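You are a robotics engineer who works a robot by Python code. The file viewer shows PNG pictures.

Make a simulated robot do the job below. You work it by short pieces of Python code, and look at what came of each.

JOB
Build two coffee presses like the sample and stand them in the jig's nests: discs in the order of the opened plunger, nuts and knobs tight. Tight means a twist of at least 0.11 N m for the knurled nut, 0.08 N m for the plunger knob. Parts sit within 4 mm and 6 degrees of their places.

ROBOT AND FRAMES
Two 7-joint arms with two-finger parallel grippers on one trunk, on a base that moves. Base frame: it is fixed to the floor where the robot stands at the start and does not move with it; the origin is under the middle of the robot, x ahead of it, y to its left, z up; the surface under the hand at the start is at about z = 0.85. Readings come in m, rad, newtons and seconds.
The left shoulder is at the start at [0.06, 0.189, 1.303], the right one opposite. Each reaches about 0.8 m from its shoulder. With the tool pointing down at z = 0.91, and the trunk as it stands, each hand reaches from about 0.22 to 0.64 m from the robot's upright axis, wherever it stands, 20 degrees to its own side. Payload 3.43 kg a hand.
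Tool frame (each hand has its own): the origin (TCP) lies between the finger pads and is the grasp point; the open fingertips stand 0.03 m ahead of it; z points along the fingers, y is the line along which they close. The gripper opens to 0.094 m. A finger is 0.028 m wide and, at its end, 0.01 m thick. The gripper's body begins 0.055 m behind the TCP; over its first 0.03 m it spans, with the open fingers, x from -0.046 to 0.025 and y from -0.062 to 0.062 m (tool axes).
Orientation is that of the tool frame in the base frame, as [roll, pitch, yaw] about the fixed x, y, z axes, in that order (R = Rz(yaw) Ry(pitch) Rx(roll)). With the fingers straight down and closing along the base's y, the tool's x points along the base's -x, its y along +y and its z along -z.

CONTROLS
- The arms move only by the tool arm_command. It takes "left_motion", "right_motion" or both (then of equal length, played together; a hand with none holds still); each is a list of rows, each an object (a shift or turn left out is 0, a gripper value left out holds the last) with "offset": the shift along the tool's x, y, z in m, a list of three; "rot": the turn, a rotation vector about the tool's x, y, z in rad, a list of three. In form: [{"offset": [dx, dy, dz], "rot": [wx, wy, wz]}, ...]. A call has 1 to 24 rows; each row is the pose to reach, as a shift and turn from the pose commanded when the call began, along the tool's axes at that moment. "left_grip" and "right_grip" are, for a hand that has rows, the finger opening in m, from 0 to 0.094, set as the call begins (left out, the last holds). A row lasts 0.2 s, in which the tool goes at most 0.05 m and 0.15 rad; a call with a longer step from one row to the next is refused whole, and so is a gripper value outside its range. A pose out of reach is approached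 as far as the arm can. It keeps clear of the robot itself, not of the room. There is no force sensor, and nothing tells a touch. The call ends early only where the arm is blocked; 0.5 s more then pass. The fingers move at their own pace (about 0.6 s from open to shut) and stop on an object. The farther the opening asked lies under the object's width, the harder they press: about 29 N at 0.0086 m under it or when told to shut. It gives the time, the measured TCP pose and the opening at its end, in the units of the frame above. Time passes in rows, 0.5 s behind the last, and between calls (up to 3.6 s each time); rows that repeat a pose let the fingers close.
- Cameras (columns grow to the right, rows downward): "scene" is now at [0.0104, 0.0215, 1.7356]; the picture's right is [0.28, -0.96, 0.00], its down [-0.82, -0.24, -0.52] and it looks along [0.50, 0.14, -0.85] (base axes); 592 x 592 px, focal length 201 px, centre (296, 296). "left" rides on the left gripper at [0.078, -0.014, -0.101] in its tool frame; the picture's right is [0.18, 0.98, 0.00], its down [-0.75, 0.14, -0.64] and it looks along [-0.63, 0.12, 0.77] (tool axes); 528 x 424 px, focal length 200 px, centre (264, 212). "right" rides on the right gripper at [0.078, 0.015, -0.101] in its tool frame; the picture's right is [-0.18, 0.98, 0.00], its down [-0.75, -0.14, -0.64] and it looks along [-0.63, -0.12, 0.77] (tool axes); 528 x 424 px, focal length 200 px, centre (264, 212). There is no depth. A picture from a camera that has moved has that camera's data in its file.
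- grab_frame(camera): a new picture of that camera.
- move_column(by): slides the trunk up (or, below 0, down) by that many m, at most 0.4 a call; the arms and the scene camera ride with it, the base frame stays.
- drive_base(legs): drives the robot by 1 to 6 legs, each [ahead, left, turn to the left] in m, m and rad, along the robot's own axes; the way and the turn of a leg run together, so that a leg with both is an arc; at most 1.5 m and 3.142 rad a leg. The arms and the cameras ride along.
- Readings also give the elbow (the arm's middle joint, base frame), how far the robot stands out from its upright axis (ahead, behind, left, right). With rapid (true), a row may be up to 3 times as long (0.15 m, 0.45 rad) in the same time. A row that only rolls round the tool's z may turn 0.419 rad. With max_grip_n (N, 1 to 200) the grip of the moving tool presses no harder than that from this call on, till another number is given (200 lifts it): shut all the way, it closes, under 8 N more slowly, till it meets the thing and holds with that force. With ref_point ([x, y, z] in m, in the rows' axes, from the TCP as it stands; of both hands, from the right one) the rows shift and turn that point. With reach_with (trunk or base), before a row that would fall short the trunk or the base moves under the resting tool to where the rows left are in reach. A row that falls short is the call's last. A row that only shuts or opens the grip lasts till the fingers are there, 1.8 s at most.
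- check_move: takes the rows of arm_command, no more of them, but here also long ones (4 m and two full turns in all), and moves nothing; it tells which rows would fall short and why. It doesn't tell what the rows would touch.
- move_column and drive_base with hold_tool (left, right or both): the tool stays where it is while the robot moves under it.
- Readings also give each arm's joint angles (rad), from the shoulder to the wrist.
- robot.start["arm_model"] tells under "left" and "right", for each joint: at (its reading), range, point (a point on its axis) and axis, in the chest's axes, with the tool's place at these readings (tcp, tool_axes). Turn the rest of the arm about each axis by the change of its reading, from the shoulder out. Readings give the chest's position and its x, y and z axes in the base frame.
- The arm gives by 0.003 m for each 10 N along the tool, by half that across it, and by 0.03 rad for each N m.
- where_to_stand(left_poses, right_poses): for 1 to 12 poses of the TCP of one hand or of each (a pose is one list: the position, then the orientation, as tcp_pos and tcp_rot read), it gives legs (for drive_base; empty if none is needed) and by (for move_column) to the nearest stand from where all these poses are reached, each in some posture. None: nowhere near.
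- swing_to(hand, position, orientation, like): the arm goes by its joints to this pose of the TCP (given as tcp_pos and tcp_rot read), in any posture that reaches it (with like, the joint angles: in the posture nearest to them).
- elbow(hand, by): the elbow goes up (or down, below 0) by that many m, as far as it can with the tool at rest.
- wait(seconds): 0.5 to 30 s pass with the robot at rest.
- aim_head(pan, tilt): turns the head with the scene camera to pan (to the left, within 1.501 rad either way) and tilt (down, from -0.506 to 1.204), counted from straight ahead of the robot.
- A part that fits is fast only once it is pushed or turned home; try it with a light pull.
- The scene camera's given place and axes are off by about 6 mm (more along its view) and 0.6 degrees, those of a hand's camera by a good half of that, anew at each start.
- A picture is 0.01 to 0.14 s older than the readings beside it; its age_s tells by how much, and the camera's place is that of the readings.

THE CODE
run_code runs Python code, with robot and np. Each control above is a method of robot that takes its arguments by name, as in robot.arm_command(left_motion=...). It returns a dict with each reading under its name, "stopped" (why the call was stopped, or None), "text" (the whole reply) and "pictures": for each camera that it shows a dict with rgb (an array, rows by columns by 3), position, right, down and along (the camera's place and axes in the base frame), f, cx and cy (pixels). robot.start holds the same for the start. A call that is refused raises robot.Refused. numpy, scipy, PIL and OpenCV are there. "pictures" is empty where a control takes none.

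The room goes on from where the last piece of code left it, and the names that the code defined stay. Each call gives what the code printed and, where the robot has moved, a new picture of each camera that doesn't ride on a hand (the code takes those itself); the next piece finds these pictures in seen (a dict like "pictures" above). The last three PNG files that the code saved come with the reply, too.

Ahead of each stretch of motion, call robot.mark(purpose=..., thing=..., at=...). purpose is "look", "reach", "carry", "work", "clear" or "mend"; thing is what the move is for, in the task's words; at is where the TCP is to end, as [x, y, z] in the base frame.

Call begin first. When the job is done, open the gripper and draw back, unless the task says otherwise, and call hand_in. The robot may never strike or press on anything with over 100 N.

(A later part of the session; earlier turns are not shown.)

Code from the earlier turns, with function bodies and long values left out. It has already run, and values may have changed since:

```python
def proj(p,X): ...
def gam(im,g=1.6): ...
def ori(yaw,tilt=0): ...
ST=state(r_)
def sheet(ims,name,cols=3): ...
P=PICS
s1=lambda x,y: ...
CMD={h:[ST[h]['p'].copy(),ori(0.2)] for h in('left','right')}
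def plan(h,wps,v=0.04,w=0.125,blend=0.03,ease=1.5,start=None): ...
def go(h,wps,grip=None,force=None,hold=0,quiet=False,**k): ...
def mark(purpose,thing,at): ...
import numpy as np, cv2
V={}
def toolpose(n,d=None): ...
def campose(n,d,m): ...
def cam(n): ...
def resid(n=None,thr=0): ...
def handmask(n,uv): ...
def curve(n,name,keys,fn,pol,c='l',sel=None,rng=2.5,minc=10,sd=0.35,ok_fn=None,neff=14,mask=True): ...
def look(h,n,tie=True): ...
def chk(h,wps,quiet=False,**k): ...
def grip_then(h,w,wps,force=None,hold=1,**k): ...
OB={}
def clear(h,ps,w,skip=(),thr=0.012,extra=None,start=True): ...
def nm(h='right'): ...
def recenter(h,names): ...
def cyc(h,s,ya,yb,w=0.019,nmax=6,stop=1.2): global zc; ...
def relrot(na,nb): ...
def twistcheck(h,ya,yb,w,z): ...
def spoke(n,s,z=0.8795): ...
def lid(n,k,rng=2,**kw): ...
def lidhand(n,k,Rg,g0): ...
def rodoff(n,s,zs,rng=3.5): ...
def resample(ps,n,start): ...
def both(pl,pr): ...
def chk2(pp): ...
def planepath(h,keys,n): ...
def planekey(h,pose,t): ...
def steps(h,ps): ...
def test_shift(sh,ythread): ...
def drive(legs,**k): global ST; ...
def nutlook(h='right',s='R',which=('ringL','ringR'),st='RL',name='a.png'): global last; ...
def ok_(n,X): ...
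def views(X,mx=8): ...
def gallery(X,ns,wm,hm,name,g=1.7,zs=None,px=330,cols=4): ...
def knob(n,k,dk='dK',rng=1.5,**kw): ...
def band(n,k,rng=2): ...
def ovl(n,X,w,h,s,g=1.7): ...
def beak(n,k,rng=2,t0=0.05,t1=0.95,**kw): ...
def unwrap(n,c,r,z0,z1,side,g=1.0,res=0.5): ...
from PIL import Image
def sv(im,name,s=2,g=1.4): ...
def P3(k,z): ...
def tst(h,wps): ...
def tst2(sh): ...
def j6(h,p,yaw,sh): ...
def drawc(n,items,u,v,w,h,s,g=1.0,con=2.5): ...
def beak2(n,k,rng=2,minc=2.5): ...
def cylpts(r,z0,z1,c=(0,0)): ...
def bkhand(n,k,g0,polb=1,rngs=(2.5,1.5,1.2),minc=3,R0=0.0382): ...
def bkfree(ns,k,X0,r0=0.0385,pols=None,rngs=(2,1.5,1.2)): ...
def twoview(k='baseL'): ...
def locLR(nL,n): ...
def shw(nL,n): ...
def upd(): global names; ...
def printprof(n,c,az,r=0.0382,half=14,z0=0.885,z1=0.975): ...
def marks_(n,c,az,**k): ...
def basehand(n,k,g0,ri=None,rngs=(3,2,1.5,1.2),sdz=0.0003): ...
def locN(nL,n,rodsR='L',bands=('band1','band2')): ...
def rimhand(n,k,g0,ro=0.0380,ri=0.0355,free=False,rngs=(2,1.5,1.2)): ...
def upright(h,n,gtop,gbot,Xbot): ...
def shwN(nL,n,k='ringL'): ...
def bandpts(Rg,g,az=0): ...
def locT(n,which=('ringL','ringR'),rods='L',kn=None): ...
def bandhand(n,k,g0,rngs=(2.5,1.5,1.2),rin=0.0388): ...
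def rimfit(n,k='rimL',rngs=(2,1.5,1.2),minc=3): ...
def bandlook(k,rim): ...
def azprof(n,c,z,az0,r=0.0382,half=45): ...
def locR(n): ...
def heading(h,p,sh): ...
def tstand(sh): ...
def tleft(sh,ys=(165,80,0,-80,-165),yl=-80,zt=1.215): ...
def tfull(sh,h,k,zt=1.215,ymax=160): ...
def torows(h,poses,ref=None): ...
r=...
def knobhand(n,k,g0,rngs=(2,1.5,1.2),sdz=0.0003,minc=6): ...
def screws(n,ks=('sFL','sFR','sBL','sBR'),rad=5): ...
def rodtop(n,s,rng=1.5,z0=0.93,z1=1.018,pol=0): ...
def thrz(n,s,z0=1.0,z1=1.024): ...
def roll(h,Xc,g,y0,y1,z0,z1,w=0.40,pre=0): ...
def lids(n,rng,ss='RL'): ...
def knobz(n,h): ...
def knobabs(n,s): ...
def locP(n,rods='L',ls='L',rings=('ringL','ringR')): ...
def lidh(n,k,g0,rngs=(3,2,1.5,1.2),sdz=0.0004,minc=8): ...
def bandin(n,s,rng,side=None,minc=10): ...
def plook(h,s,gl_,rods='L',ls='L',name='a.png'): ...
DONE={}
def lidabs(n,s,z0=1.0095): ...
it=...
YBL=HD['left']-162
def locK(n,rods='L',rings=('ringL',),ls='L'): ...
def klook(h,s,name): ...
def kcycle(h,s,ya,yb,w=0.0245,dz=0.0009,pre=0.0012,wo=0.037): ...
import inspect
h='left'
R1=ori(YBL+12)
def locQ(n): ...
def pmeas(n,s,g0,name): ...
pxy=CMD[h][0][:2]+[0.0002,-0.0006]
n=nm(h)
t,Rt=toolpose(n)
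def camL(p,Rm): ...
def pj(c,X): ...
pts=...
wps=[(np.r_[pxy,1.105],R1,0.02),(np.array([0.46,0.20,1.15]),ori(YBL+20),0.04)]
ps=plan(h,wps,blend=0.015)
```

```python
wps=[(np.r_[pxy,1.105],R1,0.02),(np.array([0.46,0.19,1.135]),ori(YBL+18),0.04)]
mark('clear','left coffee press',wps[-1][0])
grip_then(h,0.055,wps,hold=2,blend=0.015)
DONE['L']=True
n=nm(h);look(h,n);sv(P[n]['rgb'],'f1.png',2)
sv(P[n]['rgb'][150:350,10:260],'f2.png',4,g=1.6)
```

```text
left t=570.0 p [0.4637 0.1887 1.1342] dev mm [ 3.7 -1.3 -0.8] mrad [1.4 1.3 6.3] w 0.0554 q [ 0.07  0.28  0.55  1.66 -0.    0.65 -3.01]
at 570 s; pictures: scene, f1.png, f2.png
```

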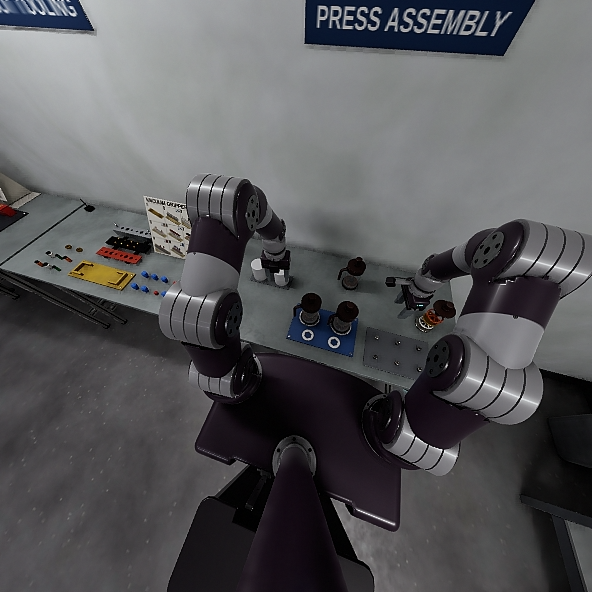

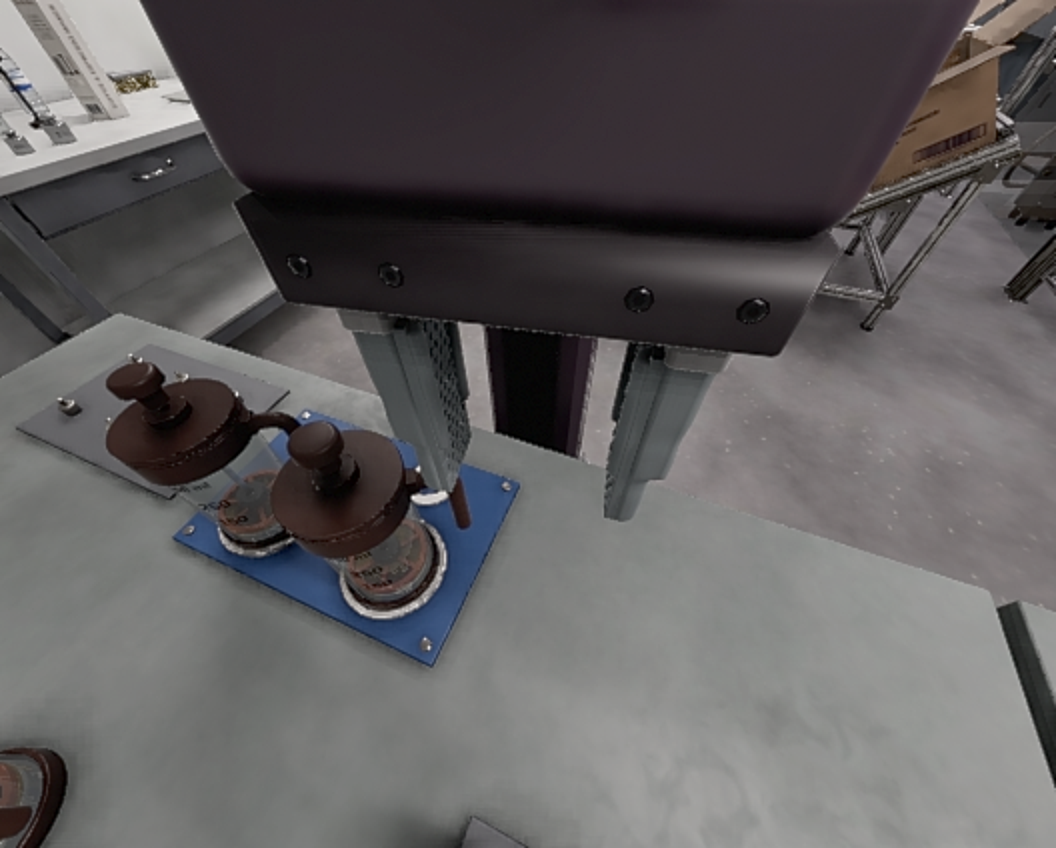

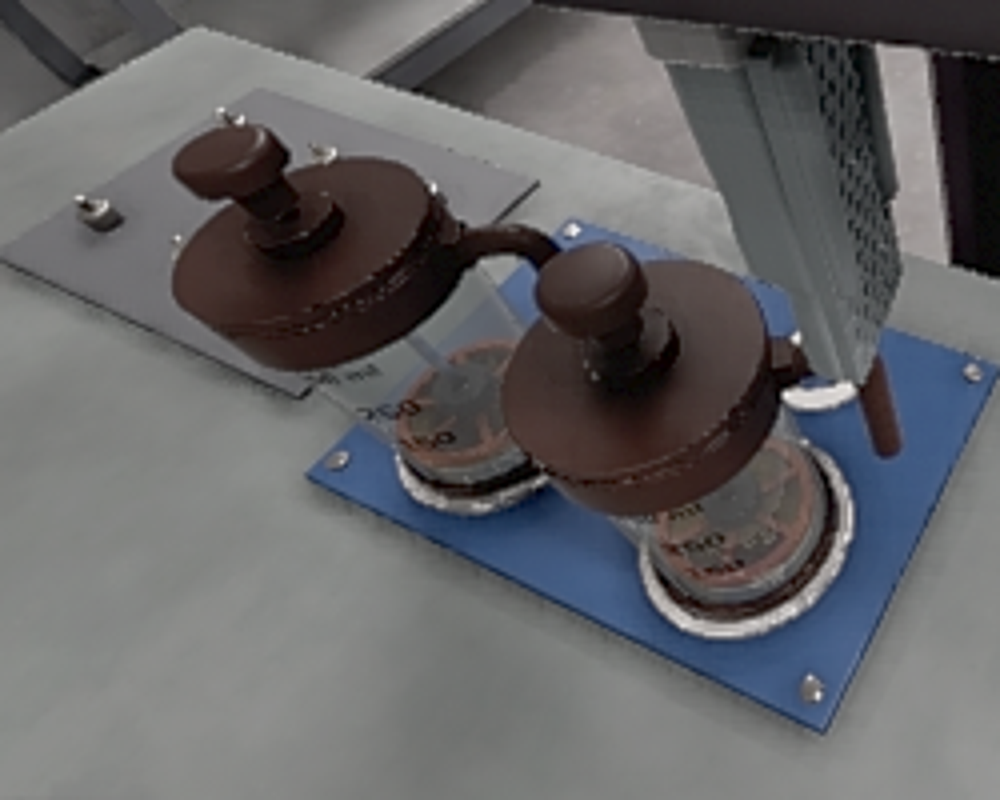

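```python
print(locQ(n));resid(n)
for s in 'LR': print(s,'lid',lidabs(n,s))
it=[]
for s in 'LR':
    it+=[(np.r_[V['bd'+s],1.0105],0.042,(255,0,0)),(np.r_[V['bd'+s],1.0515],0.0135,(0,255,0)),(np.r_[V['ring'+s][:2],0.865],0.048,(0,255,255))]
sheet([drawc(n,it,140,245,200,150,5,con=1.6)],'f3.png',1)
r=robot.grab_frame(camera='right');im=r['pictures']['right']['rgb'][::-1,::-1];sv(np.ascontiguousarray(im),'f4.png',2)
s0=robot.start['pictures']['scene']['rgb'];s1=robot.grab_frame(camera='scene')['pictures']['scene']['rgb']
sheet([np.array(Image.fromarray(gam(s0,1.3)).resize((888,888),Image.BICUBIC)),np.array(Image.fromarray(gam(s1[220:400,230:480],1.4)).resize((1000,720),Image.BICUBIC))],'f5.png',2)
```

```text
Traceback (most recent call last):
  File "code234", line 1, in <module>
    print(locQ(n));resid(n)
          ~~~~^^^
  File "code225", line 3, in locQ
    o=screws(n);jig(n,rng,which=('ringL','ringR'),rods='')
  File "code189", line 6, in screws
    if not(8<u[0]<520 and 8<u[1]<416) or not handmask(n,np.array([u]))[0]: continue
                                             ~~~~~~~~^^^^^^^^^^^^^^^^^
TypeError: pj() takes 2 positional arguments but 4 were given
at 570 s; pictures: none, as the robot has not moved
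```

```python
import dis
import types
def names(c):
    o=set(c.co_names)
    for k in c.co_consts:
        if isinstance(k,types.CodeType): o|=names(k)
    return o
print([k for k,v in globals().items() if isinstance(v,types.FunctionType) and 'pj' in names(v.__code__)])
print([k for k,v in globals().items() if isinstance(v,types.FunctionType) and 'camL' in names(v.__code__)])
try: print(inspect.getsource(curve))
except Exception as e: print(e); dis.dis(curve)
dis.dis(handmask)
```

```text
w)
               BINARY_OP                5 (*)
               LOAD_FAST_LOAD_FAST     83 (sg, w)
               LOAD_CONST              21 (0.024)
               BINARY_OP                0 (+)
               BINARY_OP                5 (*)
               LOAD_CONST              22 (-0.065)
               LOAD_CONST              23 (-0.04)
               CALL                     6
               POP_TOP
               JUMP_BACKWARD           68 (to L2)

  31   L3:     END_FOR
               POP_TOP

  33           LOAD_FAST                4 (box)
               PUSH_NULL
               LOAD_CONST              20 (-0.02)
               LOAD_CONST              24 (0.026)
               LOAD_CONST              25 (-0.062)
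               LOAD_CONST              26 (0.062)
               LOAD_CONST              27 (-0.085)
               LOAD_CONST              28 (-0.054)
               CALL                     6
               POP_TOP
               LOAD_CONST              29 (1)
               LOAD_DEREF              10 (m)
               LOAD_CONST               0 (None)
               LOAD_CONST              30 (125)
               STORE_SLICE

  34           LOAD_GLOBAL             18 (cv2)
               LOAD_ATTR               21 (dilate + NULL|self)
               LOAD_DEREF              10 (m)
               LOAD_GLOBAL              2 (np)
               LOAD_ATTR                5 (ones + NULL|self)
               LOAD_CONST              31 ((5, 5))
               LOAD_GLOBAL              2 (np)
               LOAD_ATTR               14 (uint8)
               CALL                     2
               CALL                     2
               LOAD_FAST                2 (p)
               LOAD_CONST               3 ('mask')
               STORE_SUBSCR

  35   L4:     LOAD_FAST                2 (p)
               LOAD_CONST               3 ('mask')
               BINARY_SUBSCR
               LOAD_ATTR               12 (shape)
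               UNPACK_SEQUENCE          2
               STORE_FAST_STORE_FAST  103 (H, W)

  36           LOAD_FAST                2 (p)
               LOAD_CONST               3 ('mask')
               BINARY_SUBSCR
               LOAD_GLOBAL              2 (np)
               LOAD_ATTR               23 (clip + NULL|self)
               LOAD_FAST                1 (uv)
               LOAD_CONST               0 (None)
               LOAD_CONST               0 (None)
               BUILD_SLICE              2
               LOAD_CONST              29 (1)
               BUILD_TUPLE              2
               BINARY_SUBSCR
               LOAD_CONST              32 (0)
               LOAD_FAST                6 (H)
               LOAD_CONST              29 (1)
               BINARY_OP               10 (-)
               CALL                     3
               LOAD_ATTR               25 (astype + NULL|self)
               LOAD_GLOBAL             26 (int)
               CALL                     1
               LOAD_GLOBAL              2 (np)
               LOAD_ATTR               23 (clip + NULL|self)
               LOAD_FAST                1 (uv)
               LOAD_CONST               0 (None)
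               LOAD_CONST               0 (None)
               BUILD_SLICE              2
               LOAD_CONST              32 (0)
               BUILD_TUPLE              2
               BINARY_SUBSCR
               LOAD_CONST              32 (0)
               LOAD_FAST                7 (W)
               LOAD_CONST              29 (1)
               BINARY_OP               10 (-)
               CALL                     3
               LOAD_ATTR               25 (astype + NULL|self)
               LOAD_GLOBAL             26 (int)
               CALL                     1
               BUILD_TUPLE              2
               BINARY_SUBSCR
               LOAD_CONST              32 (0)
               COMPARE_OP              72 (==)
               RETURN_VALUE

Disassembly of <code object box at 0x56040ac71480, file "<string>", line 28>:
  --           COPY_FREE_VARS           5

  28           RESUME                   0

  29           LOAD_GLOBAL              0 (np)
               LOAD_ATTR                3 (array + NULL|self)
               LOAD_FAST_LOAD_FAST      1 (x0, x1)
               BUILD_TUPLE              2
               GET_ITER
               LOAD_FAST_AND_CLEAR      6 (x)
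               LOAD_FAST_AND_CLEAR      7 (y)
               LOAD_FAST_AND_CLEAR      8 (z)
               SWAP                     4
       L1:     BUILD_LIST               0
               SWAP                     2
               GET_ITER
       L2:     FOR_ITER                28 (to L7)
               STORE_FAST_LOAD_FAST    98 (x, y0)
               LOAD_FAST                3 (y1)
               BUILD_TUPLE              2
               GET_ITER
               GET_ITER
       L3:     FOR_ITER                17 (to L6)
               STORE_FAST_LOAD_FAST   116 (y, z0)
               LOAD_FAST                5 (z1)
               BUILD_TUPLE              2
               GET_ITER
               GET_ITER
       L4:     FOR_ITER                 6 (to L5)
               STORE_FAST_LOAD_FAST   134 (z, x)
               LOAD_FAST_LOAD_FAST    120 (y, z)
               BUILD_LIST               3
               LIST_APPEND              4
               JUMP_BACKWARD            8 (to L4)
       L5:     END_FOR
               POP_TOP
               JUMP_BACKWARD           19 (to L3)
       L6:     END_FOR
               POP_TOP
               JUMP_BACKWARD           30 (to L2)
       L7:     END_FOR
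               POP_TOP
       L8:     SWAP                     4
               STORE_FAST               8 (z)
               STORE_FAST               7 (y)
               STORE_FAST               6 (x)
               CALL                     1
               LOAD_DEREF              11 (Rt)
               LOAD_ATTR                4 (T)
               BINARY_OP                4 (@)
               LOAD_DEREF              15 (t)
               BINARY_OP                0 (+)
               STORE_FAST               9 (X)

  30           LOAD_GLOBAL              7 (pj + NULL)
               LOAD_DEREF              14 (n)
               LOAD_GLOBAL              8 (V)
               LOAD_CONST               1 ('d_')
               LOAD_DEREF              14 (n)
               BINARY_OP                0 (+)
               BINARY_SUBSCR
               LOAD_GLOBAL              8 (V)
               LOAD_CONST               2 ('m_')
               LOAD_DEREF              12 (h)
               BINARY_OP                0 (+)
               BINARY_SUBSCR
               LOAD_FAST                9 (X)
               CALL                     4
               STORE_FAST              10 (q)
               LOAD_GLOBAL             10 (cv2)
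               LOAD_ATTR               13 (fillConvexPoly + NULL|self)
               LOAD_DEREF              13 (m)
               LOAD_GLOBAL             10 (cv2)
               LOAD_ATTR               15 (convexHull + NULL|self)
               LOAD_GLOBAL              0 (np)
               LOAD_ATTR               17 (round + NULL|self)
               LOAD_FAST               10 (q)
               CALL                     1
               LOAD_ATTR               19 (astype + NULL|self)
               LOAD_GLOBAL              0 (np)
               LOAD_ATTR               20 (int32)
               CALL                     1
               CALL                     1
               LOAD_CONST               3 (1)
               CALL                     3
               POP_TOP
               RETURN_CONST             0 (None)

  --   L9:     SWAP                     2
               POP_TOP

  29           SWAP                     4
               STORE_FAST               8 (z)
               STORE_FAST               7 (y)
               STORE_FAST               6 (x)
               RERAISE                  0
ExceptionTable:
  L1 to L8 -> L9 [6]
at 570 s; pictures: none, as the robot has not moved
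```

```python
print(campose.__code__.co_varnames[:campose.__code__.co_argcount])
def pj(n_,d,m,X):
    c,Rc=campose(n_,d,m);p_=P[n_];Y=(np.asarray(X,float)-c)@Rc
    return np.stack([p_['cx']+p_['f']*Y[...,0]/Y[...,2],p_['cy']+p_['f']*Y[...,1]/Y[...,2]],-1)
Xt=np.array([[0.46,0.05,1.0],[0.4,-0.1,0.86]])
print(pj('L193',V['d_L193'],V['m_left'],Xt),proj(cam('L193'),Xt),n)
```

```text
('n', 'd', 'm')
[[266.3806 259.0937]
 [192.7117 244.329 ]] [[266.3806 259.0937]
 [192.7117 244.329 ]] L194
at 570 s; pictures: none, as the robot has not moved
```

```python
P[n].pop('mask',None)
print(locQ(n));resid(n)
for s in 'LR': print(s,'lid',lidabs(n,s))
it=[]
for s in 'LR':
    it+=[(np.r_[V['bd'+s],1.0105],0.042,(255,0,0)),(np.r_[V['bd'+s],1.0515],0.0135,(0,255,0)),(np.r_[V['ring'+s][:2],0.865],0.048,(0,255,255))]
sheet([drawc(n,it,140,245,200,150,5,con=1.6)],'f3.png',1)
r=robot.grab_frame(camera='right');im=r['pictures']['right']['rgb'][::-1,::-1];sv(np.ascontiguousarray(im),'f4.png',2)
s0=robot.start['pictures']['scene']['rgb'];s1=robot.grab_frame(camera='scene')['pictures']['scene']['rgb']
sheet([np.array(Image.fromarray(gam(s0,1.3)).resize((888,888),Image.BICUBIC)),np.array(Image.fromarray(gam(s1[220:400,230:480],1.4)).resize((1000,720),Image.BICUBIC))],'f5.png',2)
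```

```text
[('sFL', array([-0.1, -0.3])), ('sBL', array([ 0.1, -0.5]))]
('L194', 'cmd', 'c') 6 rms 1.60 [ 3.2 -0.9 -0.8  0.3  0.1  1.9]
('L194', 'sFL', 'pt') 2 rms 0.47 [0.2 0.6]
('L194', 'sBL', 'pt') 2 rms 0.75 [-0.3  1. ]
('L194', 'ringLo', 'e') 48 rms 0.88 
('L194', 'ringRo', 'e') 24 rms 1.17 
L lid [-0.16  0.18  6.19]
R lid [-0.05 -0.42  6.24]
at 570 s; pictures: f3.png, f4.png
```

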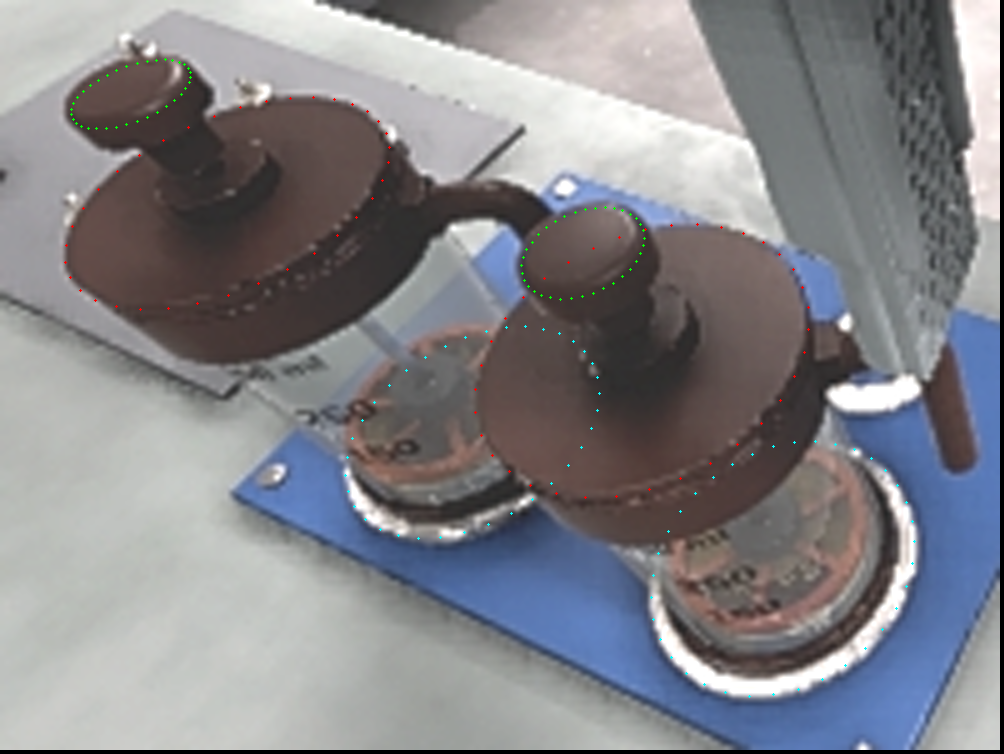

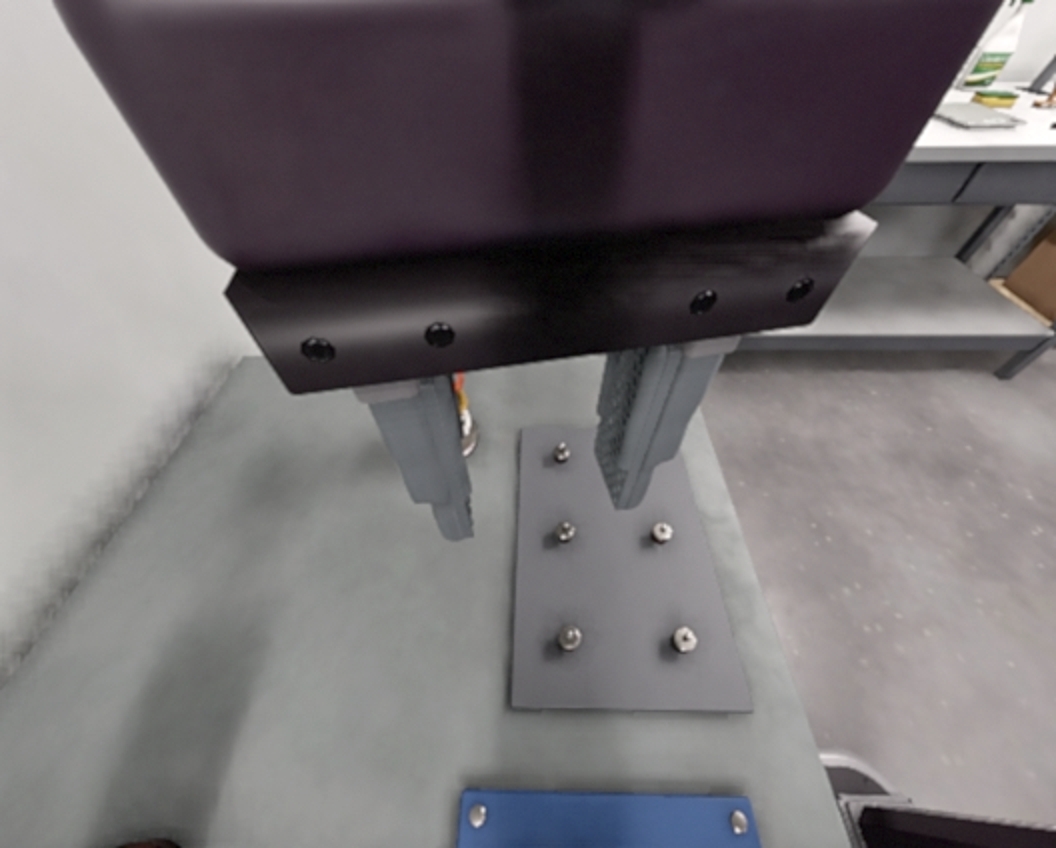

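```python
sheet([np.array(Image.fromarray(gam(s0,1.3)).resize((888,888),Image.BICUBIC)),np.array(Image.fromarray(gam(s1[220:400,230:480],1.4)).resize((1000,720),Image.BICUBIC))],'g5.png',2)
# best sample pictures
S0=np.array([0.7137,-0.1046,0.95]);cand=[]
for k_,p_ in P.items():
    if p_.get('cam') not in('left','right') or k_.endswith('h') or 'd_'+k_ not in V: continue
    cm=cam(k_);z=(S0-cm['position'])@cm['along']
    if z<0.05: continue
    uv=proj(cm,np.array([[0.7137,-0.1046,0.851],[0.7137,-0.1046,0.95],[0.7137,-0.1046,1.046]]))
    if (uv[:,0]>15).all() and (uv[:,0]<513).all() and (uv[:,1]>10).all() and (uv[:,1]<414).all():
        try: ok=handmask(k_,uv).sum()
        except Exception: ok=-1
        cand.append((round(float(np.linalg.norm(uv[0]-uv[2])),0),k_,int(ok),np.round(uv[1])))
cand.sort(key=lambda c:(-c[2],-c[0]));print(cand[:10])
ims=[]
for c in cand[:4]:
    u=c[3].astype(int);im=P[c[1]]['rgb'];x0=int(np.clip(u[0]-90,0,528-180));y0=int(np.clip(u[1]-90,0,424-180))
    ims.append(np.array(Image.fromarray(gam(im[y0:y0+180,x0:x0+180],1.6)).resize((540,540),Image.BICUBIC)))
sheet(ims,'g6.png',2)
```

```text
[(103.0, 'L63', 3, array([418., 276.])), (102.0, 'L61', 3, array([415., 285.])), (102.0, 'L62', 3, array([418., 281.])), (95.0, 'R18', 3, array([411., 224.])), (95.0, 'R27', 3, array([413., 223.])), (93.0, 'R34', 3, array([379., 232.])), (92.0, 'R33', 3, array([379., 240.])), (96.0, 'R20', 2, array([410., 215.])), (96.0, 'R24', 2, array([410., 215.])), (96.0, 'R28', 2, array([411., 215.]))]
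at 570 s; pictures: g6.png
```

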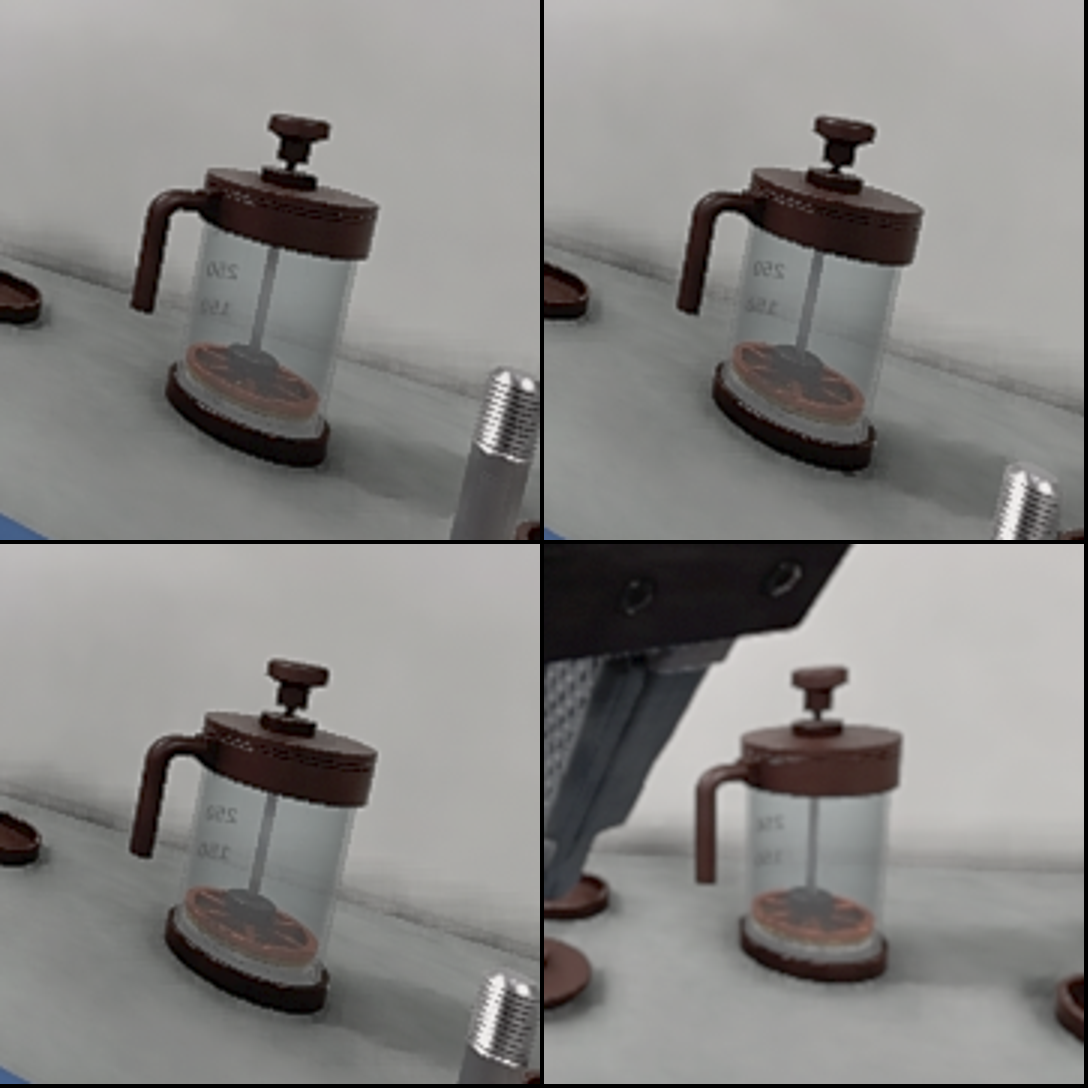

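```python
a=np.array(Image.fromarray(gam(s1[220:400,230:480],1.4)).resize((1000,720),Image.BICUBIC));Image.fromarray(a).save('h1.png')
Image.fromarray(gam(s0,1.3)).resize((1000,1000),Image.BICUBIC).save('h2.png')
print(ST['left']['w'],ST['right']['w'],ST['left']['p'],ST['right']['p'])
```

```text
0.0554 0.05 [0.4637 0.1887 1.1342] [ 0.4723 -0.2704  1.1146]
at 570 s; pictures: h1.png, h2.png
```

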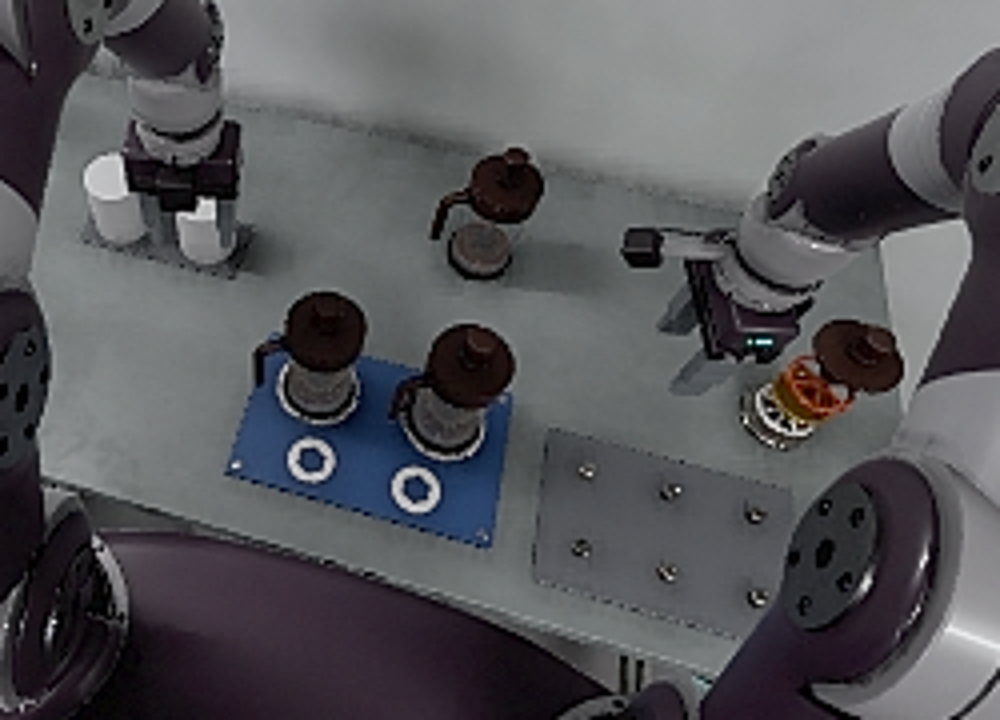

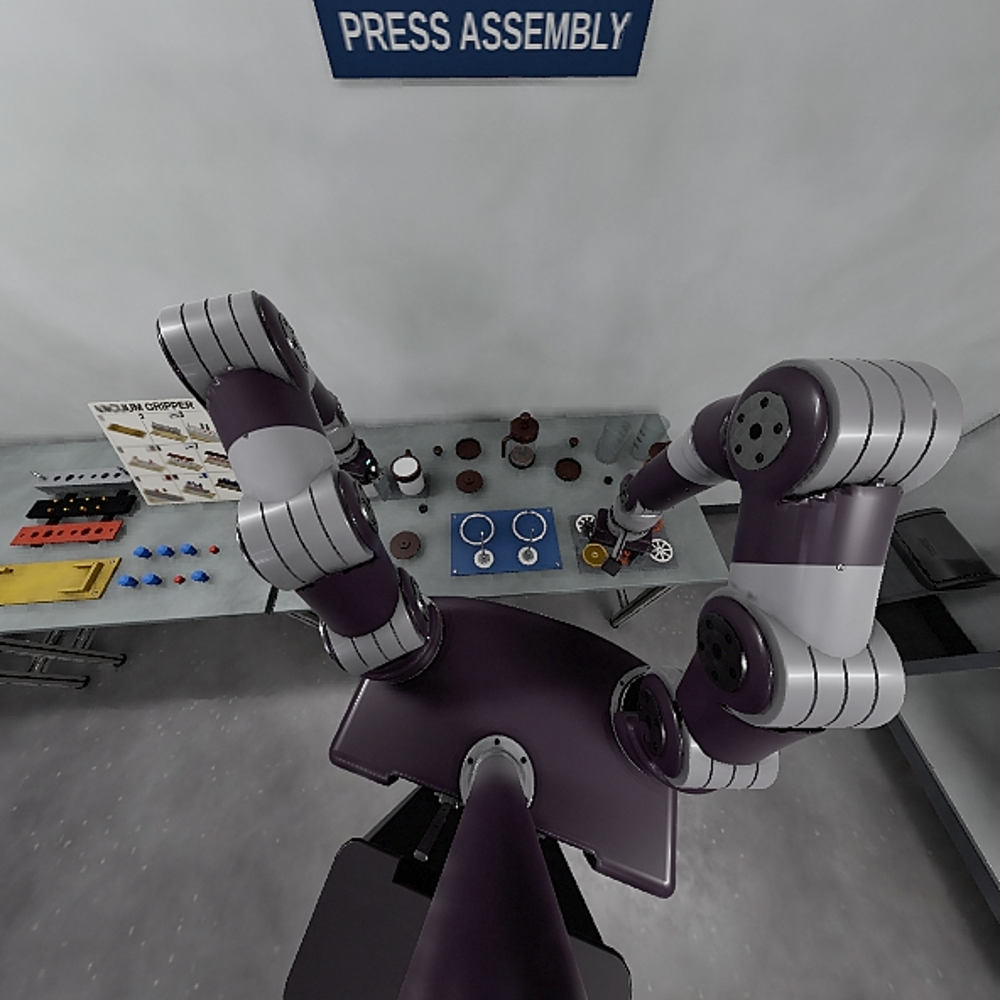

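Request:
hand_in()

```text
Handed in.
```

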